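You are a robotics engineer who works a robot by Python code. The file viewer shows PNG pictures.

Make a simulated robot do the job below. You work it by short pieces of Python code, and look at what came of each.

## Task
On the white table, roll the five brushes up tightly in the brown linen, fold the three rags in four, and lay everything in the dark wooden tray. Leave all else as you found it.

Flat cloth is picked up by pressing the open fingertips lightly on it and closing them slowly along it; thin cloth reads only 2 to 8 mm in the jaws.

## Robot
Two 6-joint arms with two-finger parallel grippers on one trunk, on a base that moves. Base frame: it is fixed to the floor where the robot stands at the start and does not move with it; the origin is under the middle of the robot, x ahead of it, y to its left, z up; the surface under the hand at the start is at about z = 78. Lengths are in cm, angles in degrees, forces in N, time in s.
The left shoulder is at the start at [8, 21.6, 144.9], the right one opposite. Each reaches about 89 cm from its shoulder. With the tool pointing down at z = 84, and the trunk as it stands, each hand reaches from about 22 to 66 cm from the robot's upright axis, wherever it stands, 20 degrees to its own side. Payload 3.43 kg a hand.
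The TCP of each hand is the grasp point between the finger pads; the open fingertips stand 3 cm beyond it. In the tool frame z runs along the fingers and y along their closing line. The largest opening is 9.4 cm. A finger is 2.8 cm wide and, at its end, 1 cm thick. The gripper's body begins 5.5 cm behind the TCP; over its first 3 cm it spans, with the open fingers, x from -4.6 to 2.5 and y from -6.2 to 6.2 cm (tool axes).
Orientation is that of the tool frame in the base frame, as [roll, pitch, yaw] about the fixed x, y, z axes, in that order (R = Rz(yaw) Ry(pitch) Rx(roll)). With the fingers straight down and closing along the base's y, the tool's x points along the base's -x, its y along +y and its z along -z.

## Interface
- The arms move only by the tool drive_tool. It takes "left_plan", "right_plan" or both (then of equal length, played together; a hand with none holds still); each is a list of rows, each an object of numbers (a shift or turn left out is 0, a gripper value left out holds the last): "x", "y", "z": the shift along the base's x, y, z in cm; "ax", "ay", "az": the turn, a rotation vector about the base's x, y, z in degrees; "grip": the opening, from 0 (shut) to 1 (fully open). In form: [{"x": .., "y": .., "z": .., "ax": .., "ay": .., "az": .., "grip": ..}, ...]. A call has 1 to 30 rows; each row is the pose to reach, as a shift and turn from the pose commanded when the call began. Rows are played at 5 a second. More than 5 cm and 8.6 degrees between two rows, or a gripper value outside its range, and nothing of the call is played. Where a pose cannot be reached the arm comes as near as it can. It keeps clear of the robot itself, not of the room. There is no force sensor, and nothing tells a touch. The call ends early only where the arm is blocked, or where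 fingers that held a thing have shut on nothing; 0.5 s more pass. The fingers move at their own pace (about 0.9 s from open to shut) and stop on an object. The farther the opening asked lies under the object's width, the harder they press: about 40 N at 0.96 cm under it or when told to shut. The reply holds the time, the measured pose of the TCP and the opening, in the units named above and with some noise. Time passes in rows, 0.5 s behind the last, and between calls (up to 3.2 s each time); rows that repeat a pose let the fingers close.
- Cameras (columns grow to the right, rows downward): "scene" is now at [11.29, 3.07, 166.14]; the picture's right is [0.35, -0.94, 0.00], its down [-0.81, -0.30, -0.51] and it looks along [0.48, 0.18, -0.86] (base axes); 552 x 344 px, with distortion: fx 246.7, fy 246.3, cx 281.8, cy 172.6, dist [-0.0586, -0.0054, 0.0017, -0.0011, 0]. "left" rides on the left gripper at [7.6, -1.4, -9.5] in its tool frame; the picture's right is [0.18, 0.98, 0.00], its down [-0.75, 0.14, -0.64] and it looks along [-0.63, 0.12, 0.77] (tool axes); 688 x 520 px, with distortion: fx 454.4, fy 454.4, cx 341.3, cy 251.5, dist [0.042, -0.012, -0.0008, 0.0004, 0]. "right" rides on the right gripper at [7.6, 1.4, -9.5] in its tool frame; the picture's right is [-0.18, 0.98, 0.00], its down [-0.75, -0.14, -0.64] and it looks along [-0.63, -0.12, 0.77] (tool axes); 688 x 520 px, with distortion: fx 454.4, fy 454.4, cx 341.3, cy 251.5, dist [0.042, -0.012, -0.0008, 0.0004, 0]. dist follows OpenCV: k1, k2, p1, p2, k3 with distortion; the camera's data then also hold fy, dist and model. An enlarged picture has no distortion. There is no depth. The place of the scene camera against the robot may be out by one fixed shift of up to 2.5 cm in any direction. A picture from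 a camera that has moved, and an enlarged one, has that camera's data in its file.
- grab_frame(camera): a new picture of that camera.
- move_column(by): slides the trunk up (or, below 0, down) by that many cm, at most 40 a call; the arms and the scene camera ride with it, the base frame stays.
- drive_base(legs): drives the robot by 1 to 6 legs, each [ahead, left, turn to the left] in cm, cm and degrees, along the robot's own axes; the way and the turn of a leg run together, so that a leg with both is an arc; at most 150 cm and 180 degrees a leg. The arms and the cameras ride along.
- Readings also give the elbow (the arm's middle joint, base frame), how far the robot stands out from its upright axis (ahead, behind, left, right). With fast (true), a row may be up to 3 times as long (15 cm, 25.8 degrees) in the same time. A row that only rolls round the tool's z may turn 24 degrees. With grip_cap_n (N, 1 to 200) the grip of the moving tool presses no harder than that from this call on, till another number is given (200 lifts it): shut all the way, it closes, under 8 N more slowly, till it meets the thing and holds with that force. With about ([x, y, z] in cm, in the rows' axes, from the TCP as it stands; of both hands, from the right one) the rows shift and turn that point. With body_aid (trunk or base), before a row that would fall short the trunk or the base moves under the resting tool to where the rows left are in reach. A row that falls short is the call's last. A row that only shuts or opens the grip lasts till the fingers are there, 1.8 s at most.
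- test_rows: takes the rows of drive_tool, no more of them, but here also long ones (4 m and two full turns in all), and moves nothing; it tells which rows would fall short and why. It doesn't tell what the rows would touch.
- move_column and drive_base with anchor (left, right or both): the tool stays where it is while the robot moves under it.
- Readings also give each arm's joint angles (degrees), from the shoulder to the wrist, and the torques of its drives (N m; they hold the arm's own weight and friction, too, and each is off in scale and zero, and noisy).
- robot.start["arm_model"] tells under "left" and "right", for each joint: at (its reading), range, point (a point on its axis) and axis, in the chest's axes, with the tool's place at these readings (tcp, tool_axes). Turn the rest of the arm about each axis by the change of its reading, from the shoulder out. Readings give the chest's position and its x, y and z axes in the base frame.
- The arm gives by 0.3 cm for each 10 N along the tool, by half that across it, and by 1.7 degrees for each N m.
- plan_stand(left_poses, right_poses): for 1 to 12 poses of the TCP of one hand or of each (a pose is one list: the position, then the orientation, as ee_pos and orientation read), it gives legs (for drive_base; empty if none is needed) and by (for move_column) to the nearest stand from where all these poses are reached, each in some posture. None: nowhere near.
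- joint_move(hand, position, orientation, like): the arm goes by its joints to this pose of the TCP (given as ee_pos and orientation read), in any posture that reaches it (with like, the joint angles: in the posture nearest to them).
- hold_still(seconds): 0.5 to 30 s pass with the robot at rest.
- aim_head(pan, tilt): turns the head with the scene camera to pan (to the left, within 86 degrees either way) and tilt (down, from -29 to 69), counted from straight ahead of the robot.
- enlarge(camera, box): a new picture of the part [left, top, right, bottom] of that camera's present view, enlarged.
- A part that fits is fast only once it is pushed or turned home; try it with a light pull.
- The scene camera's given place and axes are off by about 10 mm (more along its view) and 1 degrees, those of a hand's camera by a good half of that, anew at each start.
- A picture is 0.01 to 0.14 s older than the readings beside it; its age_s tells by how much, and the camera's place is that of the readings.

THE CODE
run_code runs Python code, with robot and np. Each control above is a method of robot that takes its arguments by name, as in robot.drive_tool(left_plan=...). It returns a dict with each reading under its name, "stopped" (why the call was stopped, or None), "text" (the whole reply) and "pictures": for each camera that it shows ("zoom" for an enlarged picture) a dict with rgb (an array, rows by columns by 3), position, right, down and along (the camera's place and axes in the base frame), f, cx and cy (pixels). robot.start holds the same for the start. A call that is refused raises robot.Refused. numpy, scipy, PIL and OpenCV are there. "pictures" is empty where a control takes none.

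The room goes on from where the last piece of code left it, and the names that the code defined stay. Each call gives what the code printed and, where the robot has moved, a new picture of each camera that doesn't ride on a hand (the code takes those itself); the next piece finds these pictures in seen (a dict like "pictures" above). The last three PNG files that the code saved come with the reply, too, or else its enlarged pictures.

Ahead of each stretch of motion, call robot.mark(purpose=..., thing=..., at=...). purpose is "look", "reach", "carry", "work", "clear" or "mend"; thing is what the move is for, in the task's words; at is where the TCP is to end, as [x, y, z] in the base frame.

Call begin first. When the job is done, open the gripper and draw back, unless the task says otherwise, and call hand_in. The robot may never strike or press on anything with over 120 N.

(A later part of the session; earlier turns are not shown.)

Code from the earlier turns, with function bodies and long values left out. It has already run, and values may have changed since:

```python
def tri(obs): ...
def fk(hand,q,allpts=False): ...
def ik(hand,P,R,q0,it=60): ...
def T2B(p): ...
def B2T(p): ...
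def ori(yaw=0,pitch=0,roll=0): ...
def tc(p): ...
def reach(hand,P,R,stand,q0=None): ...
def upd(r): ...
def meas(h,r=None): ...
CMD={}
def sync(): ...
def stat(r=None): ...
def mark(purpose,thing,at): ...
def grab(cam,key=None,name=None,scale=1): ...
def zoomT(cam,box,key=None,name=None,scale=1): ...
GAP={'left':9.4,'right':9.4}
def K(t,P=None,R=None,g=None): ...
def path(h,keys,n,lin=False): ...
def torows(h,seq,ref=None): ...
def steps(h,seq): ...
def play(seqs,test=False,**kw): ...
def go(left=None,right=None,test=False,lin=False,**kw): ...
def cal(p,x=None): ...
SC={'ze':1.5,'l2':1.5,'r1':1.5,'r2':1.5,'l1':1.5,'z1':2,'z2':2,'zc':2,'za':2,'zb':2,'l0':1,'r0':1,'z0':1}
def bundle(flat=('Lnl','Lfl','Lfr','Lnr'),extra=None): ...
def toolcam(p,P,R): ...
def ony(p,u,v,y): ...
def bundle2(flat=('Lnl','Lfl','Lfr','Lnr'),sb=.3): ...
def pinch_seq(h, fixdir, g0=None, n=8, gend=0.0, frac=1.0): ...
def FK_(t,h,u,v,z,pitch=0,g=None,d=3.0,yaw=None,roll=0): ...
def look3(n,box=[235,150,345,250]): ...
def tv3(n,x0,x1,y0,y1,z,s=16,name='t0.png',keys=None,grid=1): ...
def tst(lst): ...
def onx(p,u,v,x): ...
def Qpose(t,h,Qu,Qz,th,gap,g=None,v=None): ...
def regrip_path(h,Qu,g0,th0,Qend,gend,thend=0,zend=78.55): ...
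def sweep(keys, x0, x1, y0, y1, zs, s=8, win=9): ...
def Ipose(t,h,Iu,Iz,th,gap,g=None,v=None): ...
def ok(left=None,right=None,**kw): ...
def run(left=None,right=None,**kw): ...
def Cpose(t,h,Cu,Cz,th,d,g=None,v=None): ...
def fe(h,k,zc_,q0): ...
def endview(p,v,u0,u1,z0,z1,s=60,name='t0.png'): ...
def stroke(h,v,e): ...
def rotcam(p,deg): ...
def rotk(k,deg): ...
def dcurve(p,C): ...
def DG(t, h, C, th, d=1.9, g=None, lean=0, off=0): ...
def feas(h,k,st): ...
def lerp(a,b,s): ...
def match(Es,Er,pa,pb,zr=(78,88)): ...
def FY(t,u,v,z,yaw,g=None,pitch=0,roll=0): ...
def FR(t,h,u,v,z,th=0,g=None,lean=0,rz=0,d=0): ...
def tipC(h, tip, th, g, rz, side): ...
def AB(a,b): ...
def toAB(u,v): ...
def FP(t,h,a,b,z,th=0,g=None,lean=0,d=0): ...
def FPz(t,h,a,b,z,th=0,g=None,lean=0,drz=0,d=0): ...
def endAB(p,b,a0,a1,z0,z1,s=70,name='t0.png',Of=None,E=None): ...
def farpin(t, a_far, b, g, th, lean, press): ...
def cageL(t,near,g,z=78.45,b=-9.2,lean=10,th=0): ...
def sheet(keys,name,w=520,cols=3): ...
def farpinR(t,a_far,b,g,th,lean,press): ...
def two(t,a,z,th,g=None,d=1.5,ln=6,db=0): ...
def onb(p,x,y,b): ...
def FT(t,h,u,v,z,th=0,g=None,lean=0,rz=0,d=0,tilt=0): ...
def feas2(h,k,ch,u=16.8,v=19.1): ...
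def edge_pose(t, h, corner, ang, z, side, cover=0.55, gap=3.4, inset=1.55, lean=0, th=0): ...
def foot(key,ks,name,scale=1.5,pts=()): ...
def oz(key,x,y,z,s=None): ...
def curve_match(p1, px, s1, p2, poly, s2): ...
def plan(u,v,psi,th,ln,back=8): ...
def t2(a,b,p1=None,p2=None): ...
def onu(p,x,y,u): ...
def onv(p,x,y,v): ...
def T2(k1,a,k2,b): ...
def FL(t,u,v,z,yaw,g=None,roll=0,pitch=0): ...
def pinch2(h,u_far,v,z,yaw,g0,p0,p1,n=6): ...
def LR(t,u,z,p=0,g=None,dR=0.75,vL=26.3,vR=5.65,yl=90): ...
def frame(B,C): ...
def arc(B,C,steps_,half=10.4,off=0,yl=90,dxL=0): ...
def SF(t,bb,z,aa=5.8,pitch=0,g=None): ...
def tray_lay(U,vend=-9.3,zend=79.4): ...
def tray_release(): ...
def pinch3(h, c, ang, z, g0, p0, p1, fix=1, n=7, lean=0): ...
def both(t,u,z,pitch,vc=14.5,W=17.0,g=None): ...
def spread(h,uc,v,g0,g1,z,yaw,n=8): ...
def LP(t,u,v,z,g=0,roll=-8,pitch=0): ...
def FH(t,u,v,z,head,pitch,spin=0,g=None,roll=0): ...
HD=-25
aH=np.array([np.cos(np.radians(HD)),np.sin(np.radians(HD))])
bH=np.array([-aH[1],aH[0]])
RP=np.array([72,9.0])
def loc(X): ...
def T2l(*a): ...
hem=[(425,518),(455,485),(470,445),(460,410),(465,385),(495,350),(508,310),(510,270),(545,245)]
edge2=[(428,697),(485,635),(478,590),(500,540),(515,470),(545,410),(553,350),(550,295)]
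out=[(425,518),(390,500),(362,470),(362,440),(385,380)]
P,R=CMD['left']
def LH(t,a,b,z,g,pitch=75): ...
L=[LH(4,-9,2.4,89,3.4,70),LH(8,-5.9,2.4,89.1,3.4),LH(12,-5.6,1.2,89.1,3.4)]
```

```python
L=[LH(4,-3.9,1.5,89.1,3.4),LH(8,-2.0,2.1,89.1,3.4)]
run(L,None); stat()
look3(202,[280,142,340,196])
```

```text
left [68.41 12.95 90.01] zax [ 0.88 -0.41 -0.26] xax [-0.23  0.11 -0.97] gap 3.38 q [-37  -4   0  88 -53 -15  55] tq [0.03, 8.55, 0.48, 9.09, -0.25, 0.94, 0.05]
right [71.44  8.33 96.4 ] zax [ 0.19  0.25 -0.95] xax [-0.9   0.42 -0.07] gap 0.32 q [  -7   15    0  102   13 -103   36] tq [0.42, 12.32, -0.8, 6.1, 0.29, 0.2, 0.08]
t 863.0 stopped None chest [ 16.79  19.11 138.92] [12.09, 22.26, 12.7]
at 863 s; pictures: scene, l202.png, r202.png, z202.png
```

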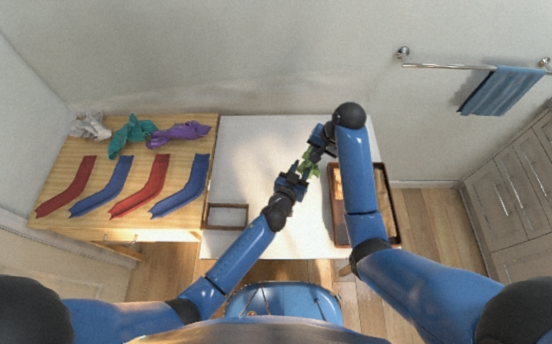

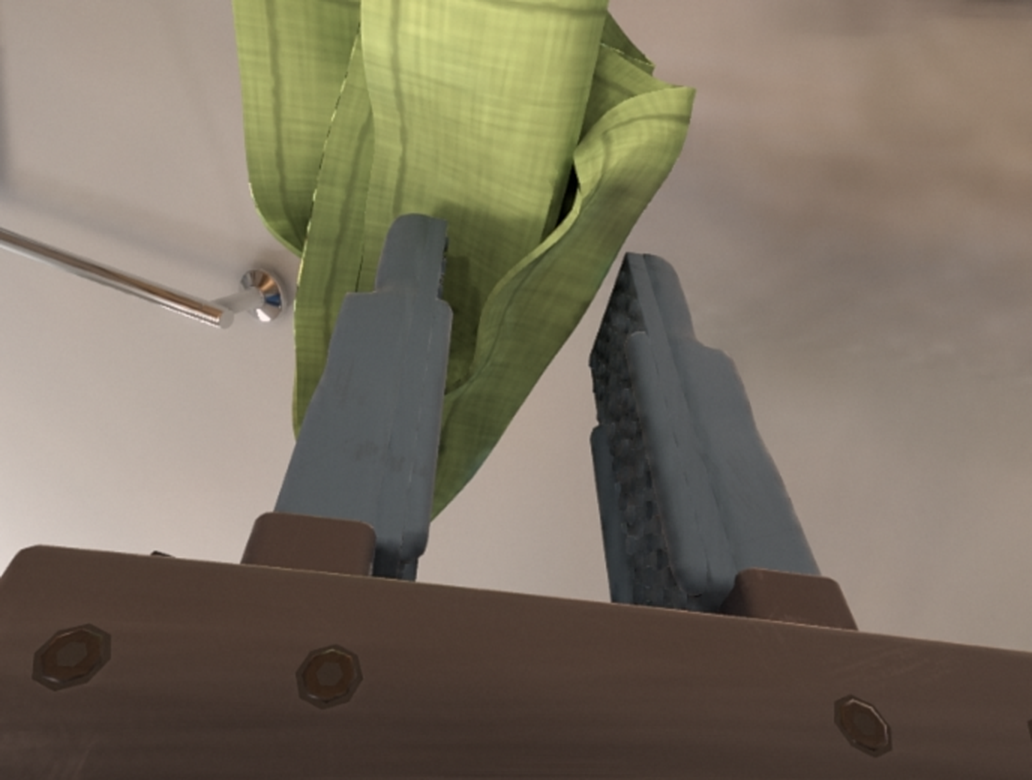

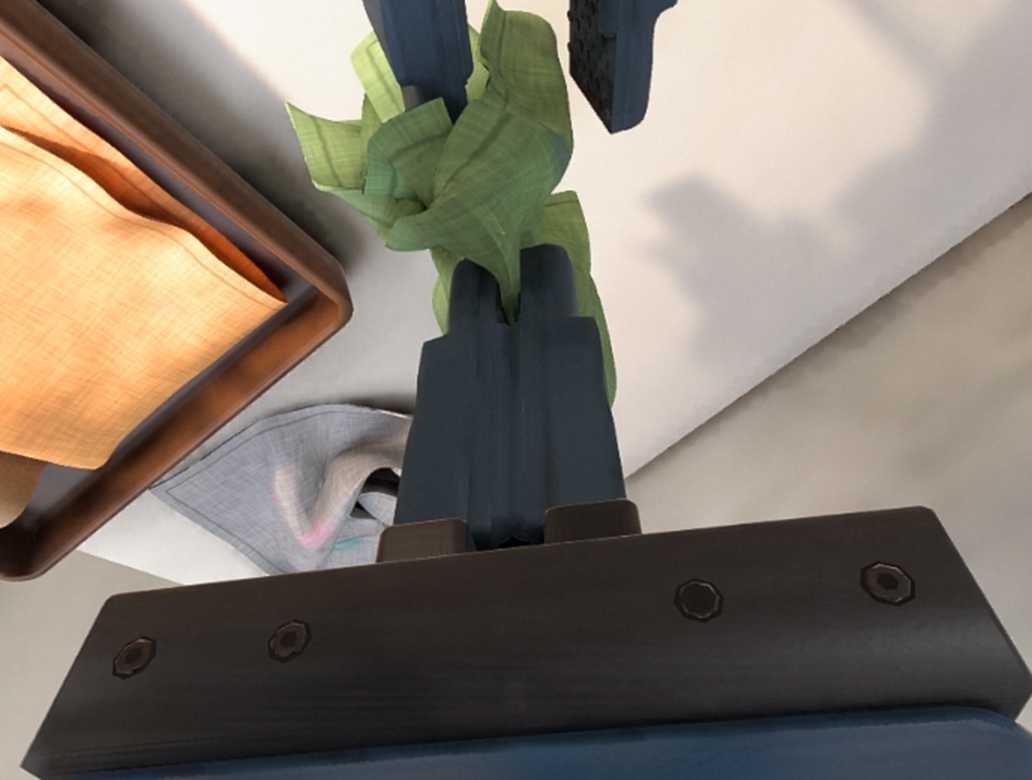

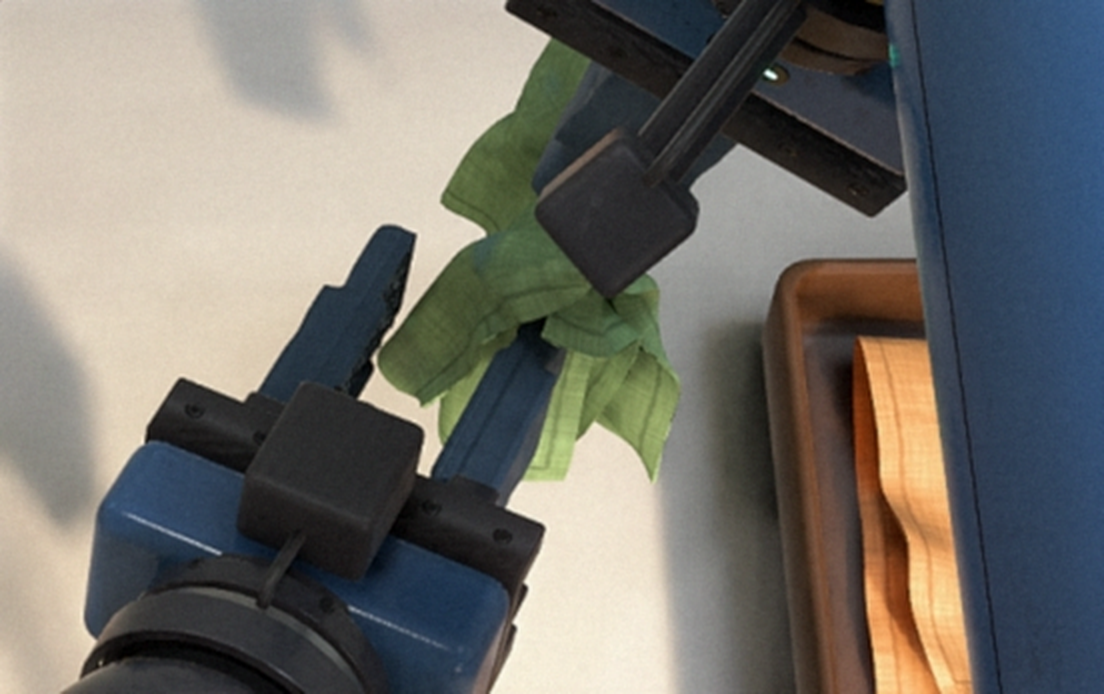

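```python
zoomT('left',[290,0,490,260],'lz202','lz202.png',1.5); SC['lz202']=1.5
zoomT('right',[270,0,440,130],'rz202','rz202.png',1.5); SC['rz202']=1.5
zoomT('scene',[296,156,322,182],'y202','y202.png',2); SC['y202']=2
print('P1',T2l('l202',(575,152),'z202',(422,406)),T2l('l202',(575,152),'r202',(492,0)))
print('P2',T2l('l202',(693,90),'z202',(380,360)),T2l('l202',(693,90),'r202',(553,30)))
```

```text
P1 (array([-4.13,  2.3 , 86.19]), [0.18, 0.18]) (array([-4.16,  2.28, 86.21]), [0.17, 0.17])
P2 (array([-2.66,  4.21, 84.99]), [0.06, 0.06]) (array([-2.6 ,  4.32, 85.02]), [0.15, 0.15])
at 863 s; pictures: lz202.png, rz202.png, y202.png
```

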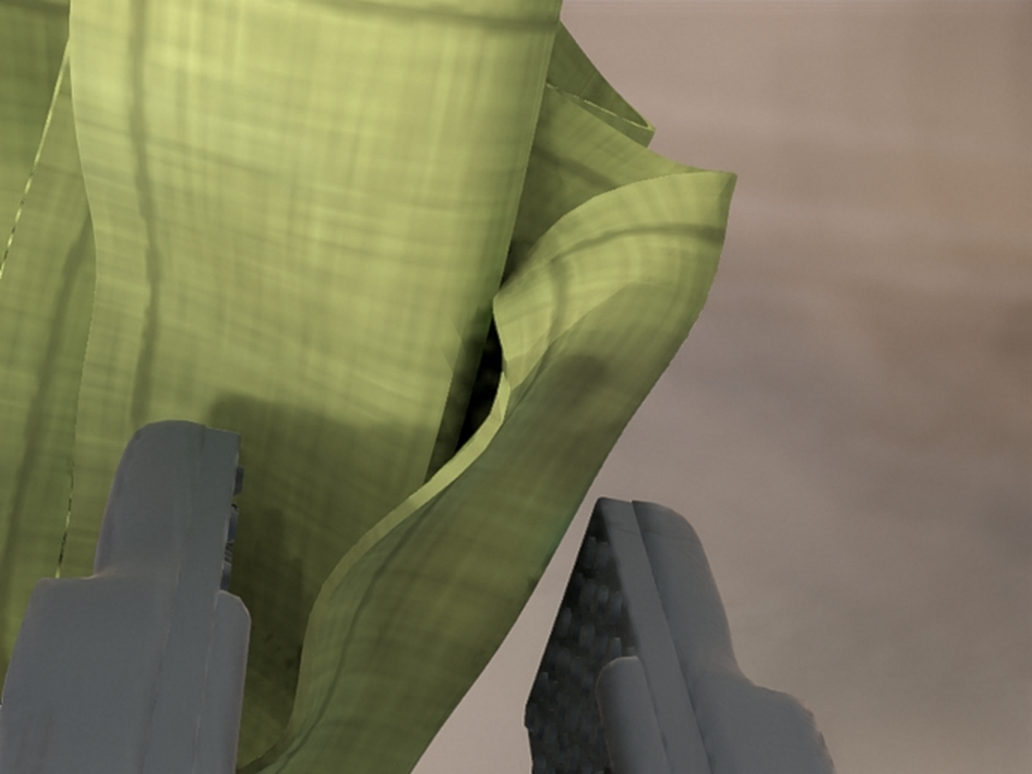

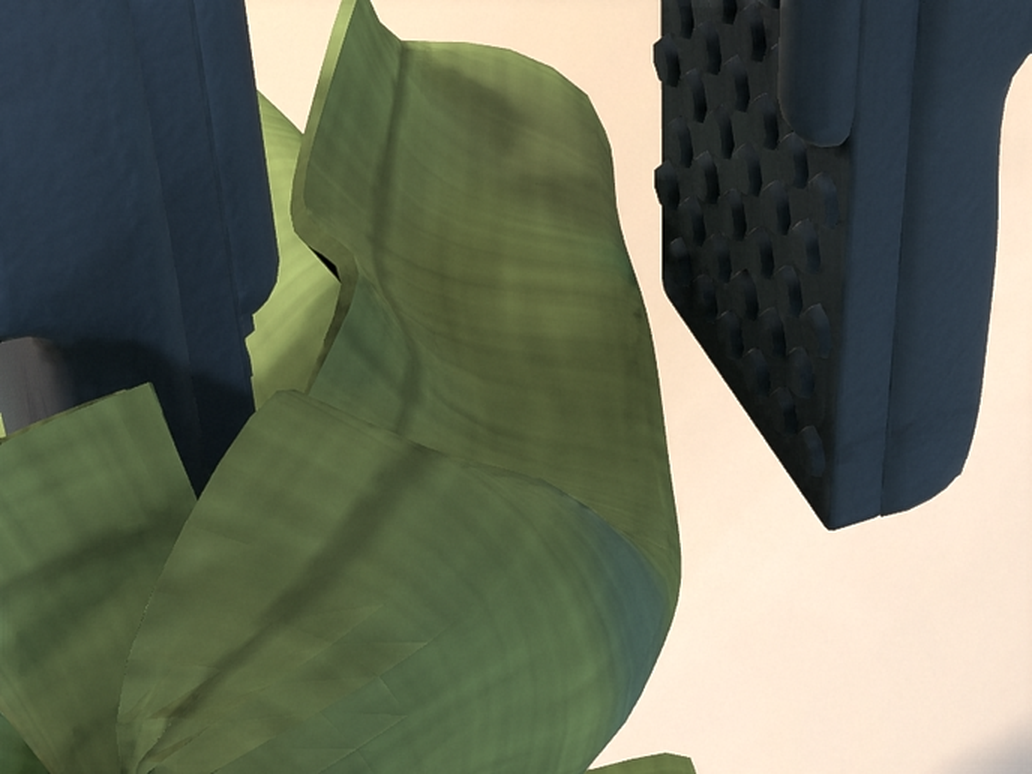

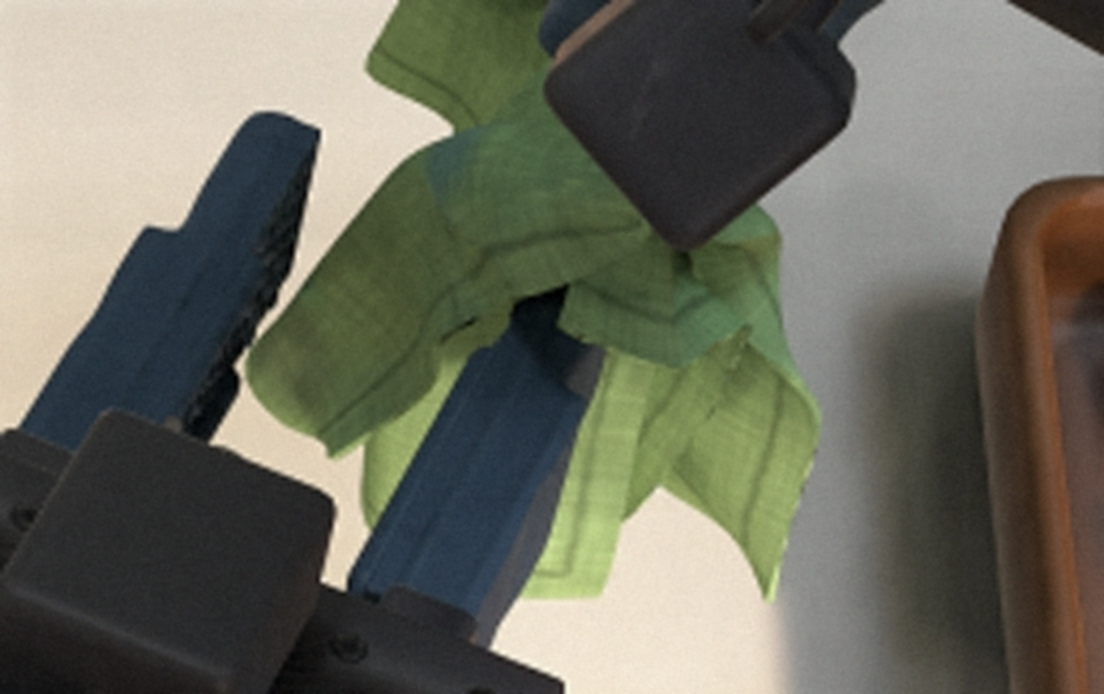

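```python
L=[LH(4,-1.7,1.85,88.9,1.8),LH(8,-1.6,1.6,88.7,0.4),LH(9,-1.6,1.6,88.7,0.4)]
run(L,None,lin=True); stat()
look3(203,[290,150,330,186])
```

```text
left [68.58 12.35 89.56] zax [ 0.87 -0.41 -0.26] xax [-0.23  0.11 -0.97] gap 0.62 q [-38  -3   0  86 -56 -15  58] tq [-0.22, 8.38, 0.11, 9.84, -0.3, 0.84, 0.03]
right [71.45  8.32 96.4 ] zax [ 0.19  0.25 -0.95] xax [-0.9   0.42 -0.07] gap 0.32 q [  -7   15    0  102   13 -103   36] tq [0.34, 12.38, -0.93, 6.15, 0.26, 0.22, 0.08]
t 871.3 stopped None chest [ 16.8   19.11 138.92] [12.09, 22.26, 12.7]
at 874 s; pictures: scene, l203.png, r203.png, z203.png
```

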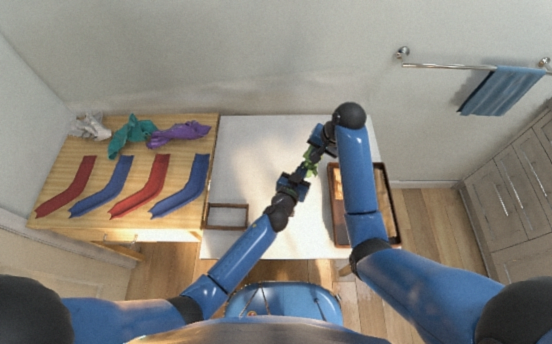

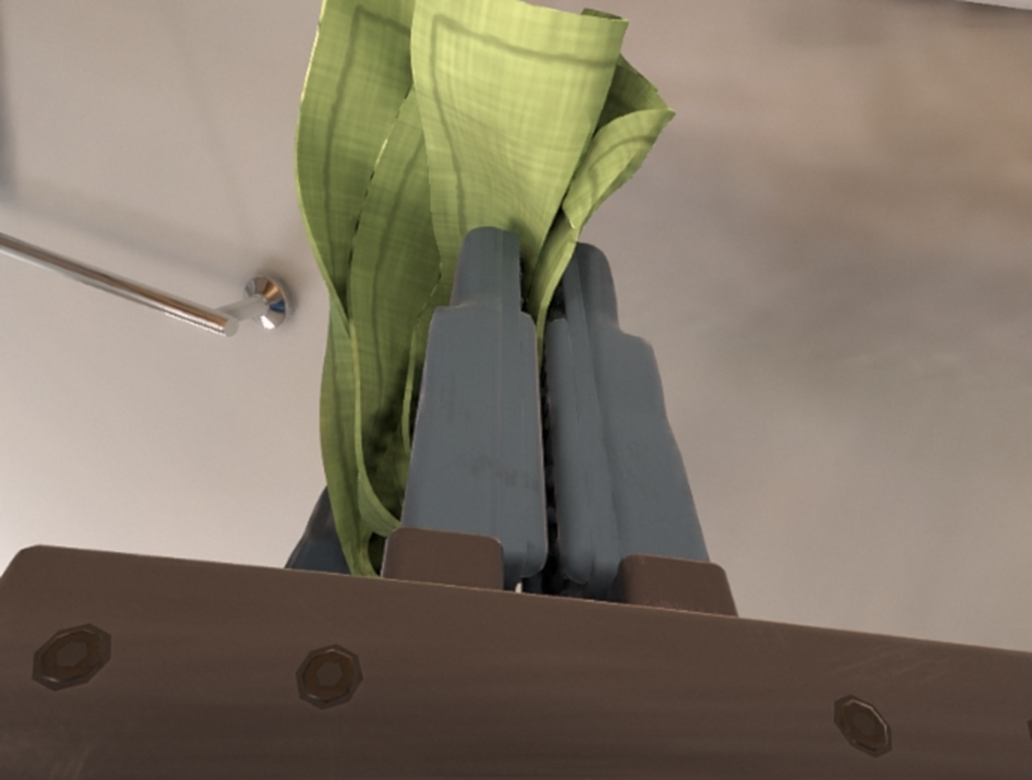

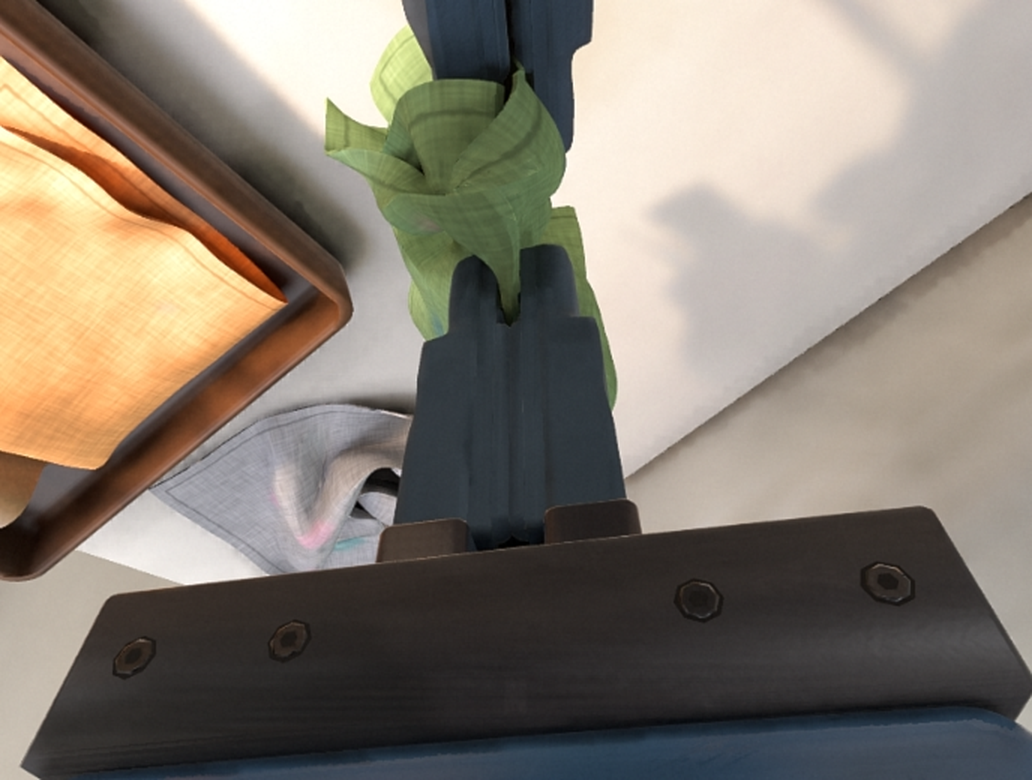

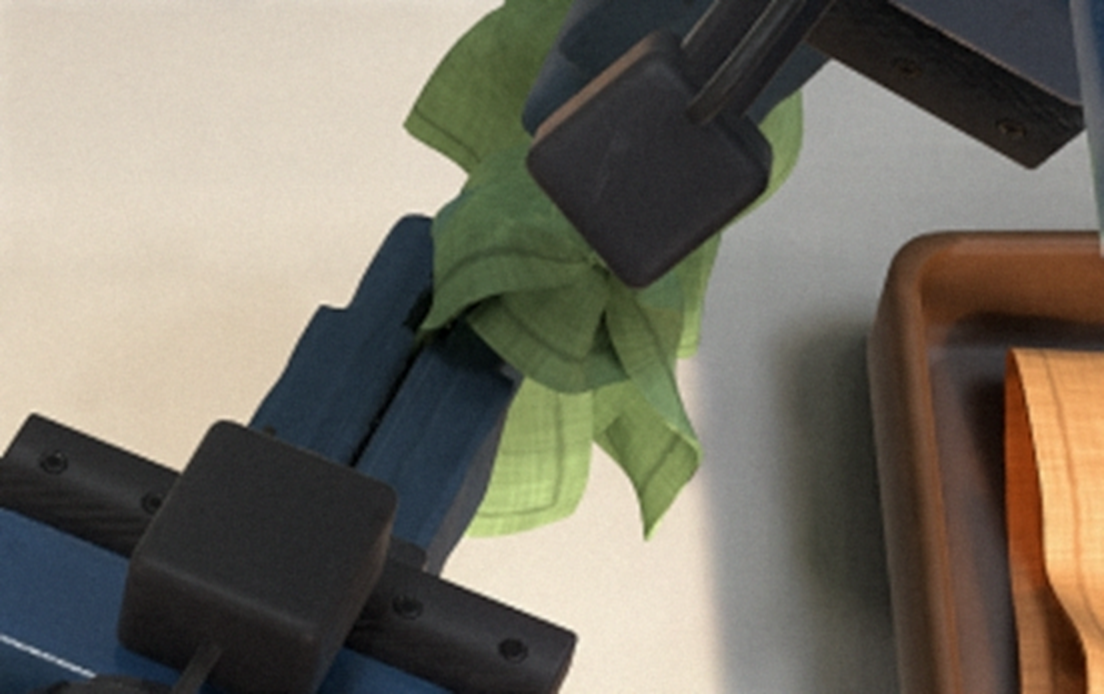

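```python
L=[LH(6,-1.5,1.8,86.6,0.4)]
run(L,None,lin=True); stat()
look3(204,[290,150,330,186])
```

```text
left [68.76 12.4  87.55] zax [ 0.87 -0.41 -0.26] xax [-0.23  0.11 -0.97] gap 0.62 q [-37  -2   0  81 -70 -13  73] tq [-0.03, 7.28, 0.08, 7.43, 0.0, 0.11, -0.02]
right [71.43  8.35 96.31] zax [ 0.19  0.25 -0.95] xax [-0.9   0.42 -0.07] gap 0.32 q [  -8   15    0  101   13 -103   36] tq [0.64, 12.95, -0.86, 6.69, 0.2, 0.36, 0.08]
t 879.5 stopped None chest [ 16.8   19.1  138.92] [12.09, 22.26, 12.7]
at 882 s; pictures: scene, l204.png, r204.png, z204.png
```

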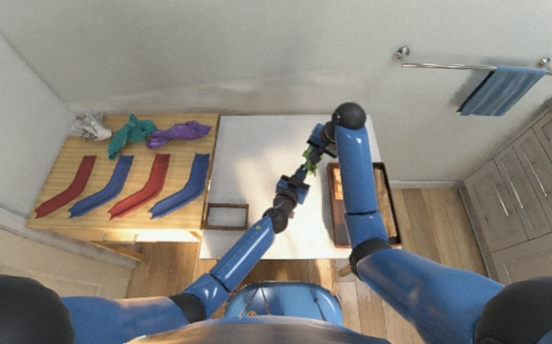

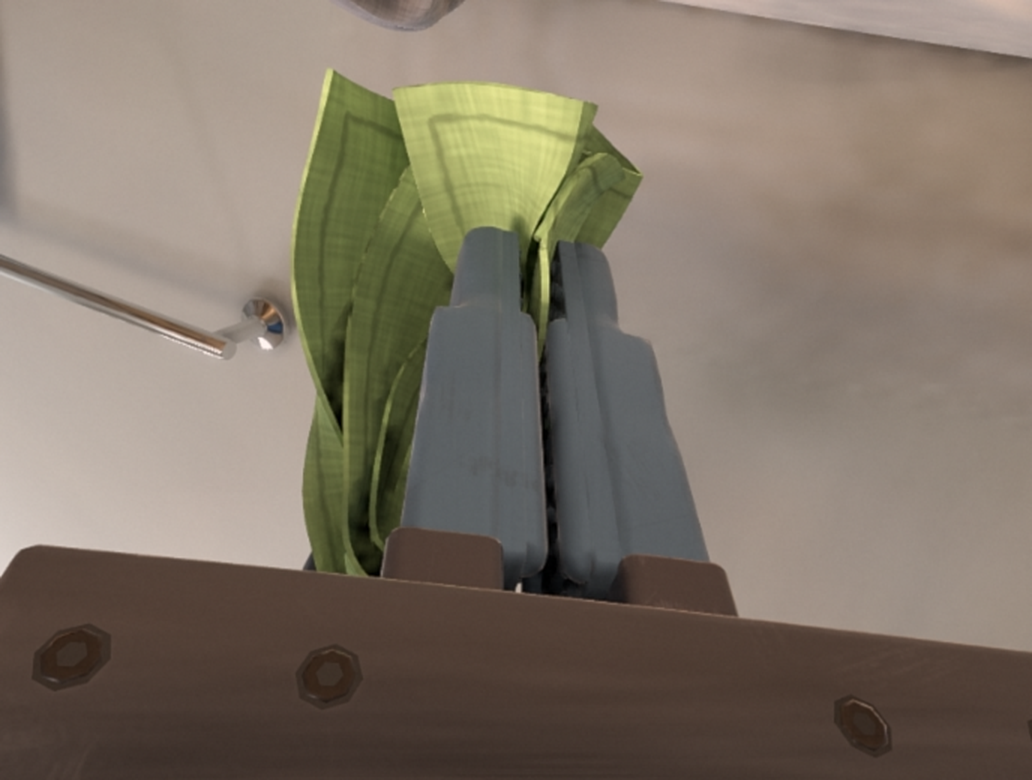

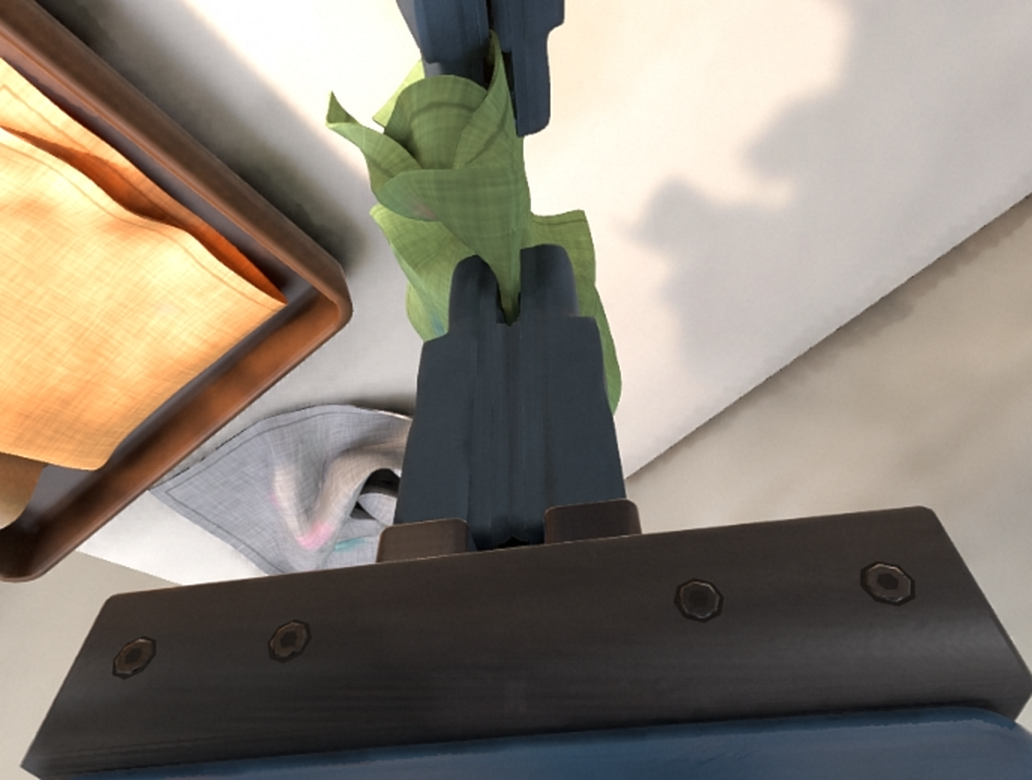

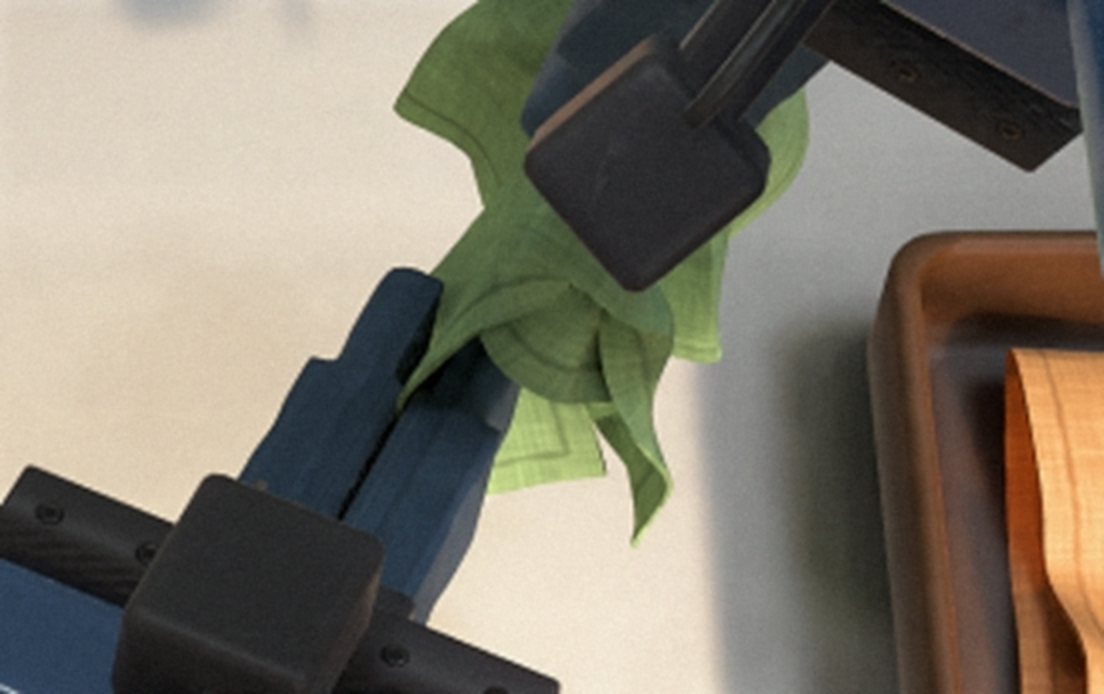

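```python
zoomT('left',[300,55,440,240],'lz204','lz204.png',1.5); SC['lz204']=1.5
zoomT('right',[260,0,400,130],'rz204','rz204.png',1.5); SC['rz204']=1.5
```

```text
at 887 s; pictures: lz204.png, rz204.png
```

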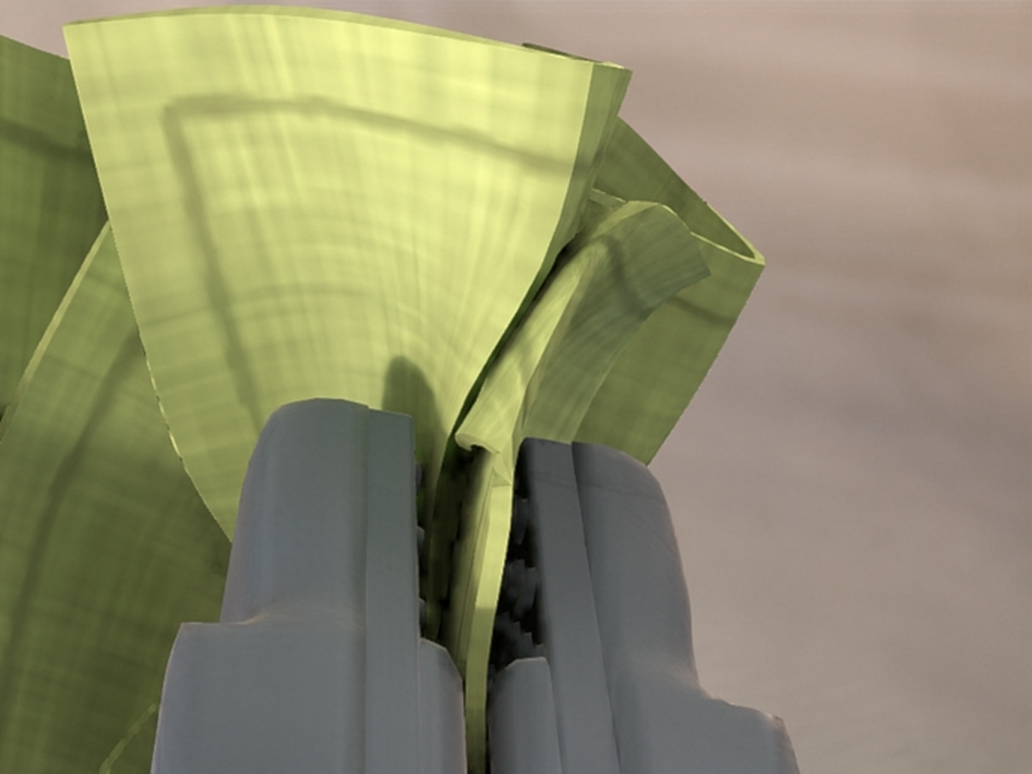

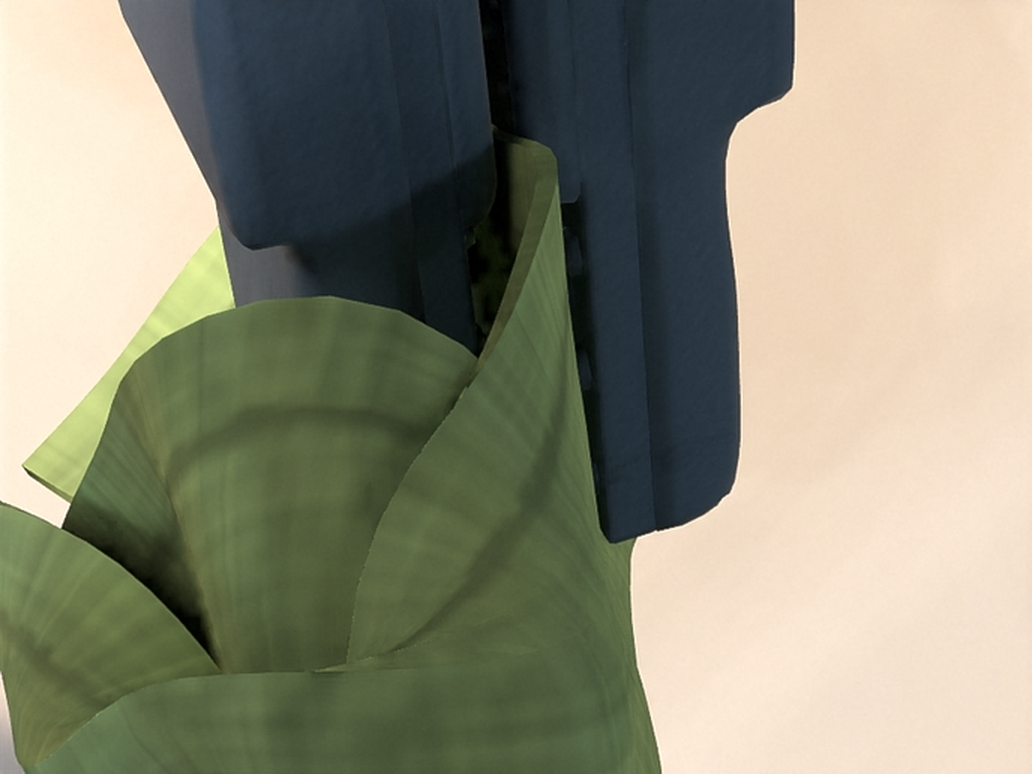

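```python
def LI(t,a,b,z,g,dh=35,pitch=75):
    # (a,b): the inner finger's pad face at its tip; dh: heading relative to HD
    hd=HD+dh; n=np.array([-np.sin(np.radians(hd)),np.cos(np.radians(hd))])
    q=RP+aH*a+bH*b+n*g/2; return FH(t,q[0],q[1],z,hd,pitch,g=g)
GAP['left']=0.62
L=[LI(3,-1.8,0.6,87.4,3.4,0),LI(7,-4.5,-0.4,88.6,3.4,12),LI(12,-5.9,-0.9,89.0,3.4,35)]
print(feas2('left',L[-1],138.9))
run(L,None); stat()
look3(205,[285,148,335,194])
```

```text
(array([-60,   4,   0,  78, -77, -68,  93]), np.float64(0.0))
left hand would fall short: row 12 (row 12: the arm would meet the robot's body; short by 0.3 cm and 6.0 degrees; no clear posture reaches the last pose from here; it does with the base -10.0 cm ahead and 0.0 to the left; it does with the tool turned by [-4.0, -1.0, -14.0] degrees about the base axes; with body_aid the robot looks for a place from which the rows are in reach)
Traceback (most recent call last):
  File "code353", line 9, in <module>
    run(L,None); stat()
    ~~~^^^^^^^^
  File "code58", line 17, in run
    if not ok(left,right,**kw): raise Exception('plan refused')
                                ^^^^^^^^^^^^^^^^^^^^^^^^^^^^^^^
Exception: plan refused
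at 891 s; pictures: scene
```

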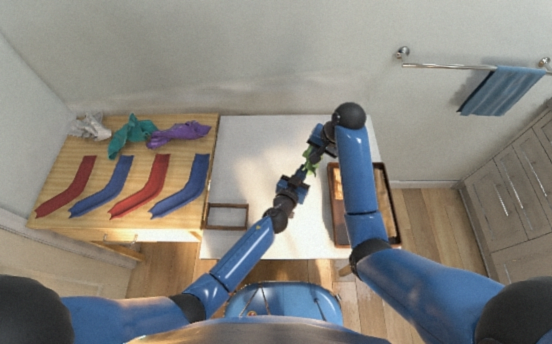

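```python
def setHD(h):
    global HD,aH,bH
    HD=h; aH=np.array([np.cos(np.radians(HD)),np.sin(np.radians(HD))]); bH=np.array([-aH[1],aH[0]])
L=[];Rr=[]
for t,h,a_,b_,z_,dh in [(3,-25,-1.8,0.6,87.4,0),(7,-30,-4.5,-0.4,88.6,8),(13,-48,-5.9,-0.9,89.0,35)]:
    setHD(h); L.append(LI(t,a_,b_,z_,3.4,dh)); Rr.append(FH(t,RP[0],RP[1],93.5,h,4,roll=18))
run(L,Rr); stat()
look3(205,[285,140,335,186])
```

```text
left [64.93 15.07 89.87] zax [ 0.94 -0.22 -0.26] xax [-0.25  0.06 -0.97] gap 3.4 q [-45  -8   0  91 -73 -33  79] tq [-0.28, 6.11, 0.21, 9.32, -0.56, 0.38, -0.03]
right [71.13  8.58 96.42] zax [ 0.28  0.16 -0.95] xax [-0.67  0.74 -0.07] gap 0.32 q [ -11   13    0  105    6 -100   60] tq [0.66, 11.24, -0.82, 6.12, 0.18, 0.31, 0.03]
t 897.9 stopped None chest [ 16.79  19.1  138.92] [12.09, 22.26, 12.7]
at 898 s; pictures: scene, l205.png, r205.png, z205.png
```

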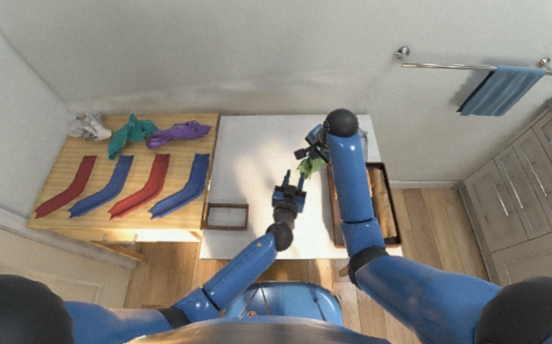

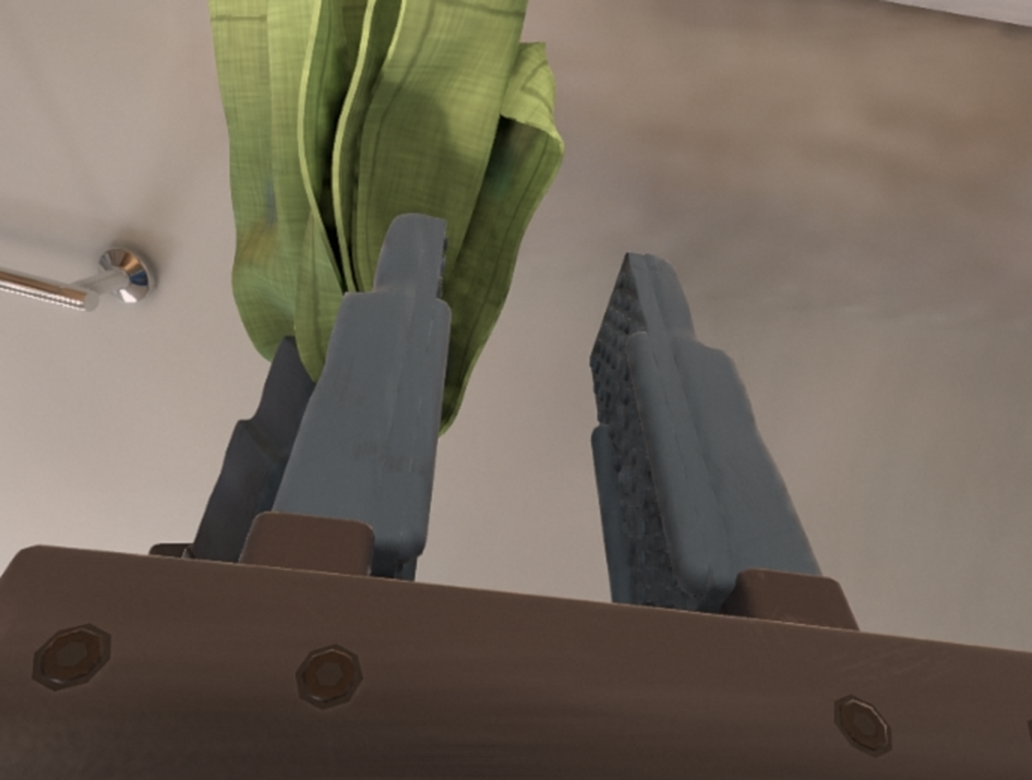

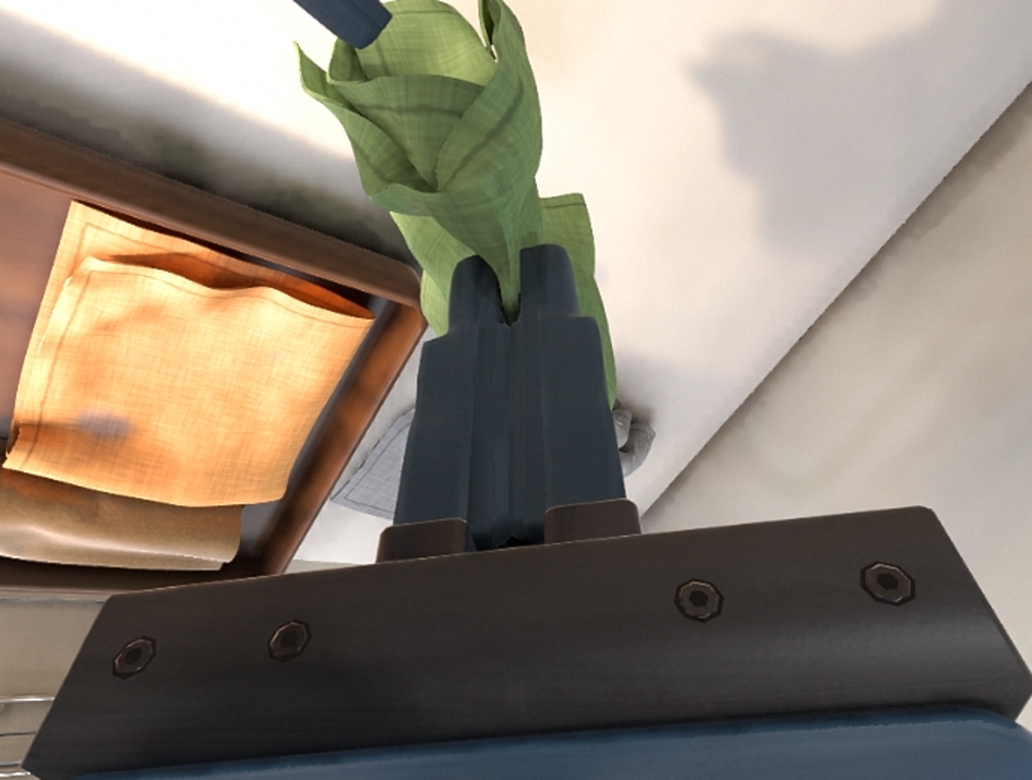

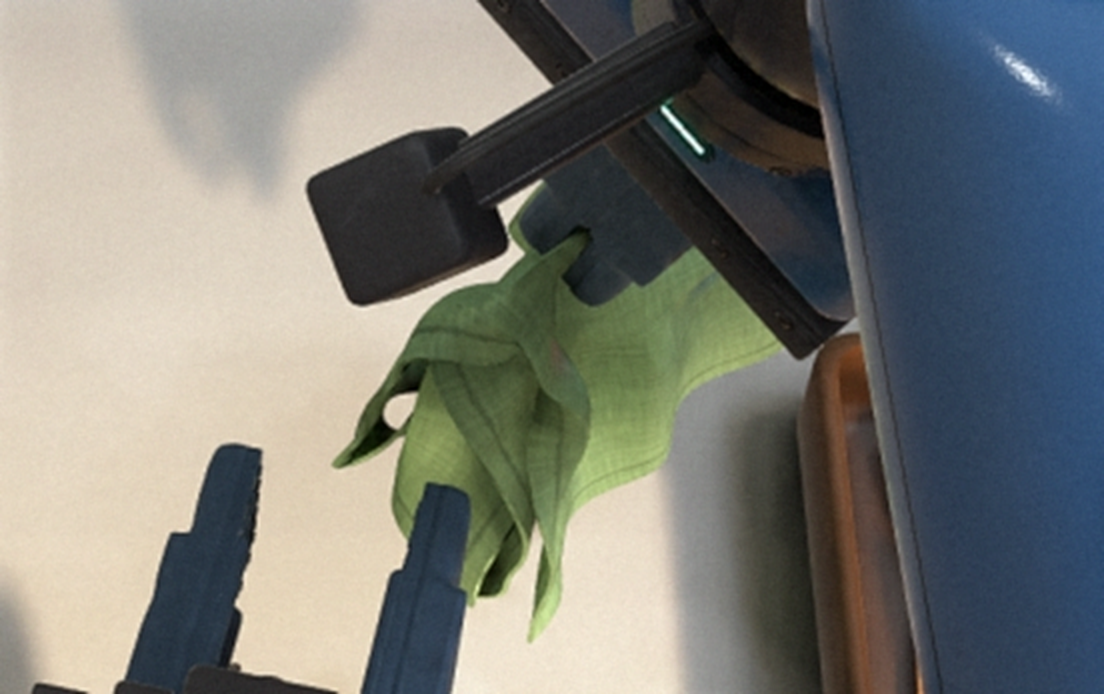

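```python
zoomT('left',[270,0,420,200],'lz205','lz205.png',1.5); SC['lz205']=1.5
zoomT('right',[200,0,380,120],'rz205','rz205.png',1.5); SC['rz205']=1.5
zoomT('scene',[294,155,316,177],'y205','y205.png',2); SC['y205']=2
P,R=CMD['left']; tipL=P+3*R[:,2]
def lt(X):
    d=np.array(X)-tipL; return np.round([d@R[:,2],d@R[:,1],d@R[:,0]],2)  # along fingers, along +y, toward camera side (down)
print(R[:,1])
X,e=T2('l205',(562,150),'z205',(337,467)); print('P1',X,lt(X),e)
```

```text
[0.22 0.97 0.  ]
P1 [70.12 14.38 86.49] [2.88 0.47 1.83] [0.03, 0.03]
at 898 s; pictures: lz205.png, rz205.png, y205.png
```

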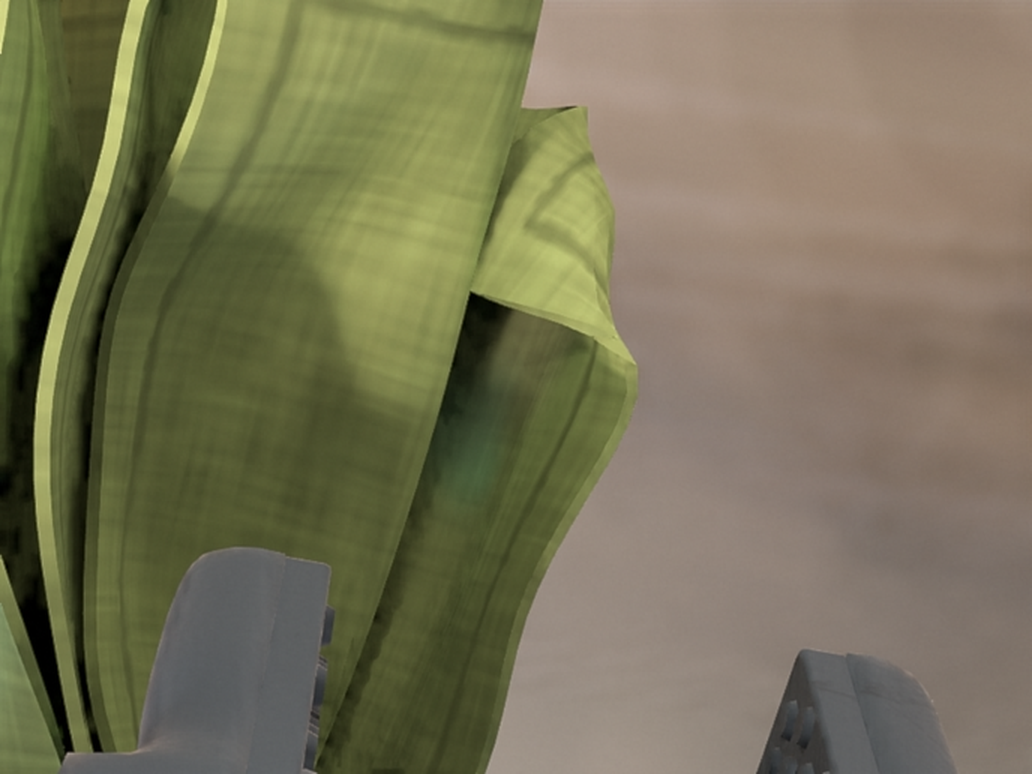

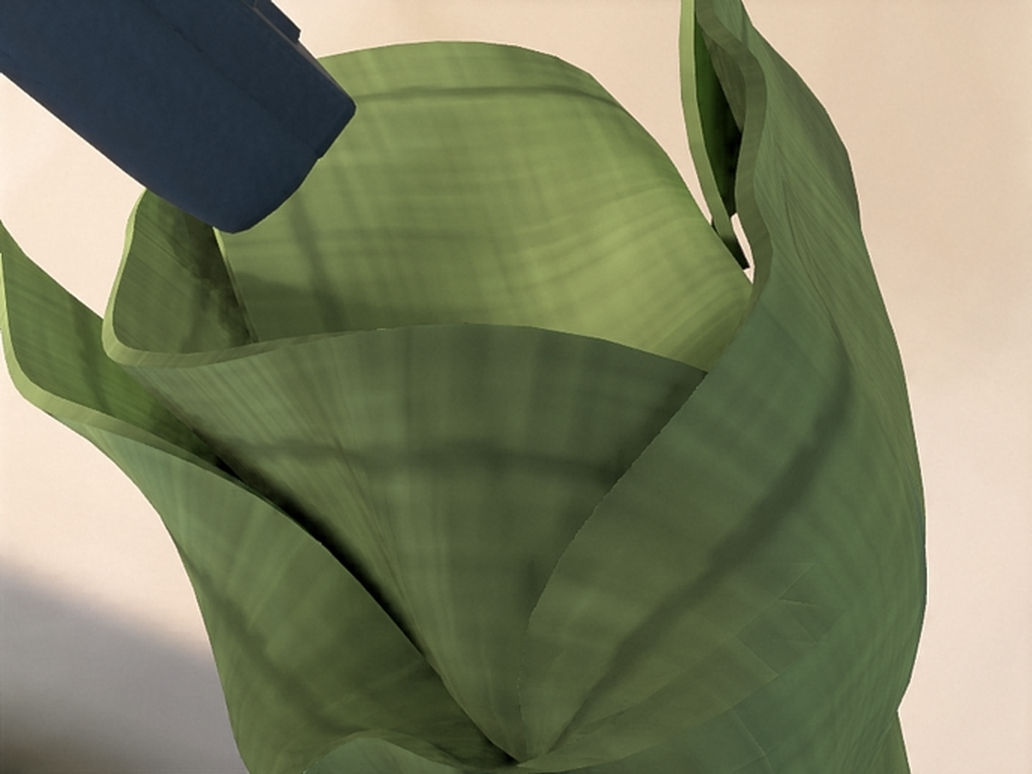

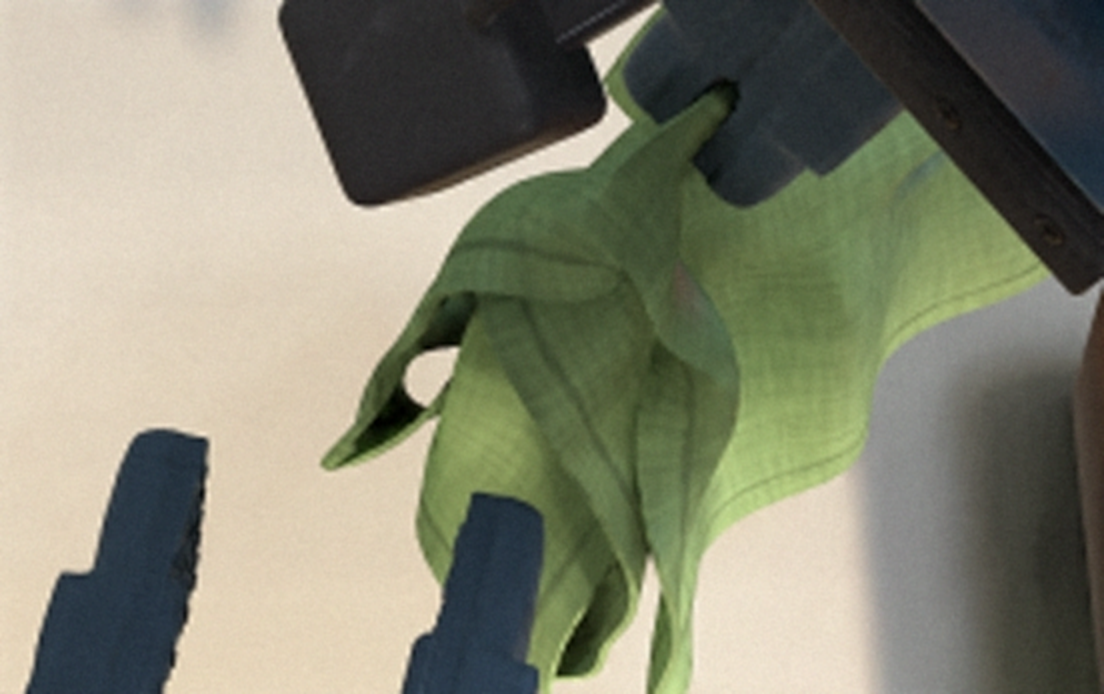

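```python
L=[];Rr=[]
for t,h,a_,b_,z_,dh in [(4,-41,-7.2,0.0,87.6,26),(11,-20,-6.8,1.3,85.9,2)]:
    setHD(h); L.append(LI(t,a_,b_,z_,2.8,dh)); Rr.append(FH(t,RP[0],RP[1],93.5,h,4,roll=18))
run(L,Rr); stat()
grab('left','l206','l206.png',1.5); SC['l206']=1.5
zoomT('right',[200,0,420,160],'rz206','rz206.png',1.5); SC['rz206']=1.5
zoomT('scene',[290,154,322,186],'y206','y206.png',2); SC['y206']=2
```

```text
left [63.76 14.72 86.73] zax [ 0.92 -0.29 -0.26] xax [-0.25  0.08 -0.97] gap 2.92 q [-45  -9   0  86 -82 -26  88] tq [-0.5, 6.1, 0.31, 9.24, -0.48, 0.05, -0.05]
right [71.51  8.23 96.44] zax [ 0.17  0.27 -0.95] xax [-0.94  0.34 -0.07] gap 0.32 q [  -7   16    0  101   15 -104   31] tq [0.66, 12.88, -0.87, 5.92, 0.4, 0.17, -0.04]
t 900.8 stopped None chest [ 16.81  19.1  138.92] [12.09, 22.26, 12.7]
at 901 s; pictures: scene, l206.png, rz206.png, y206.png
```

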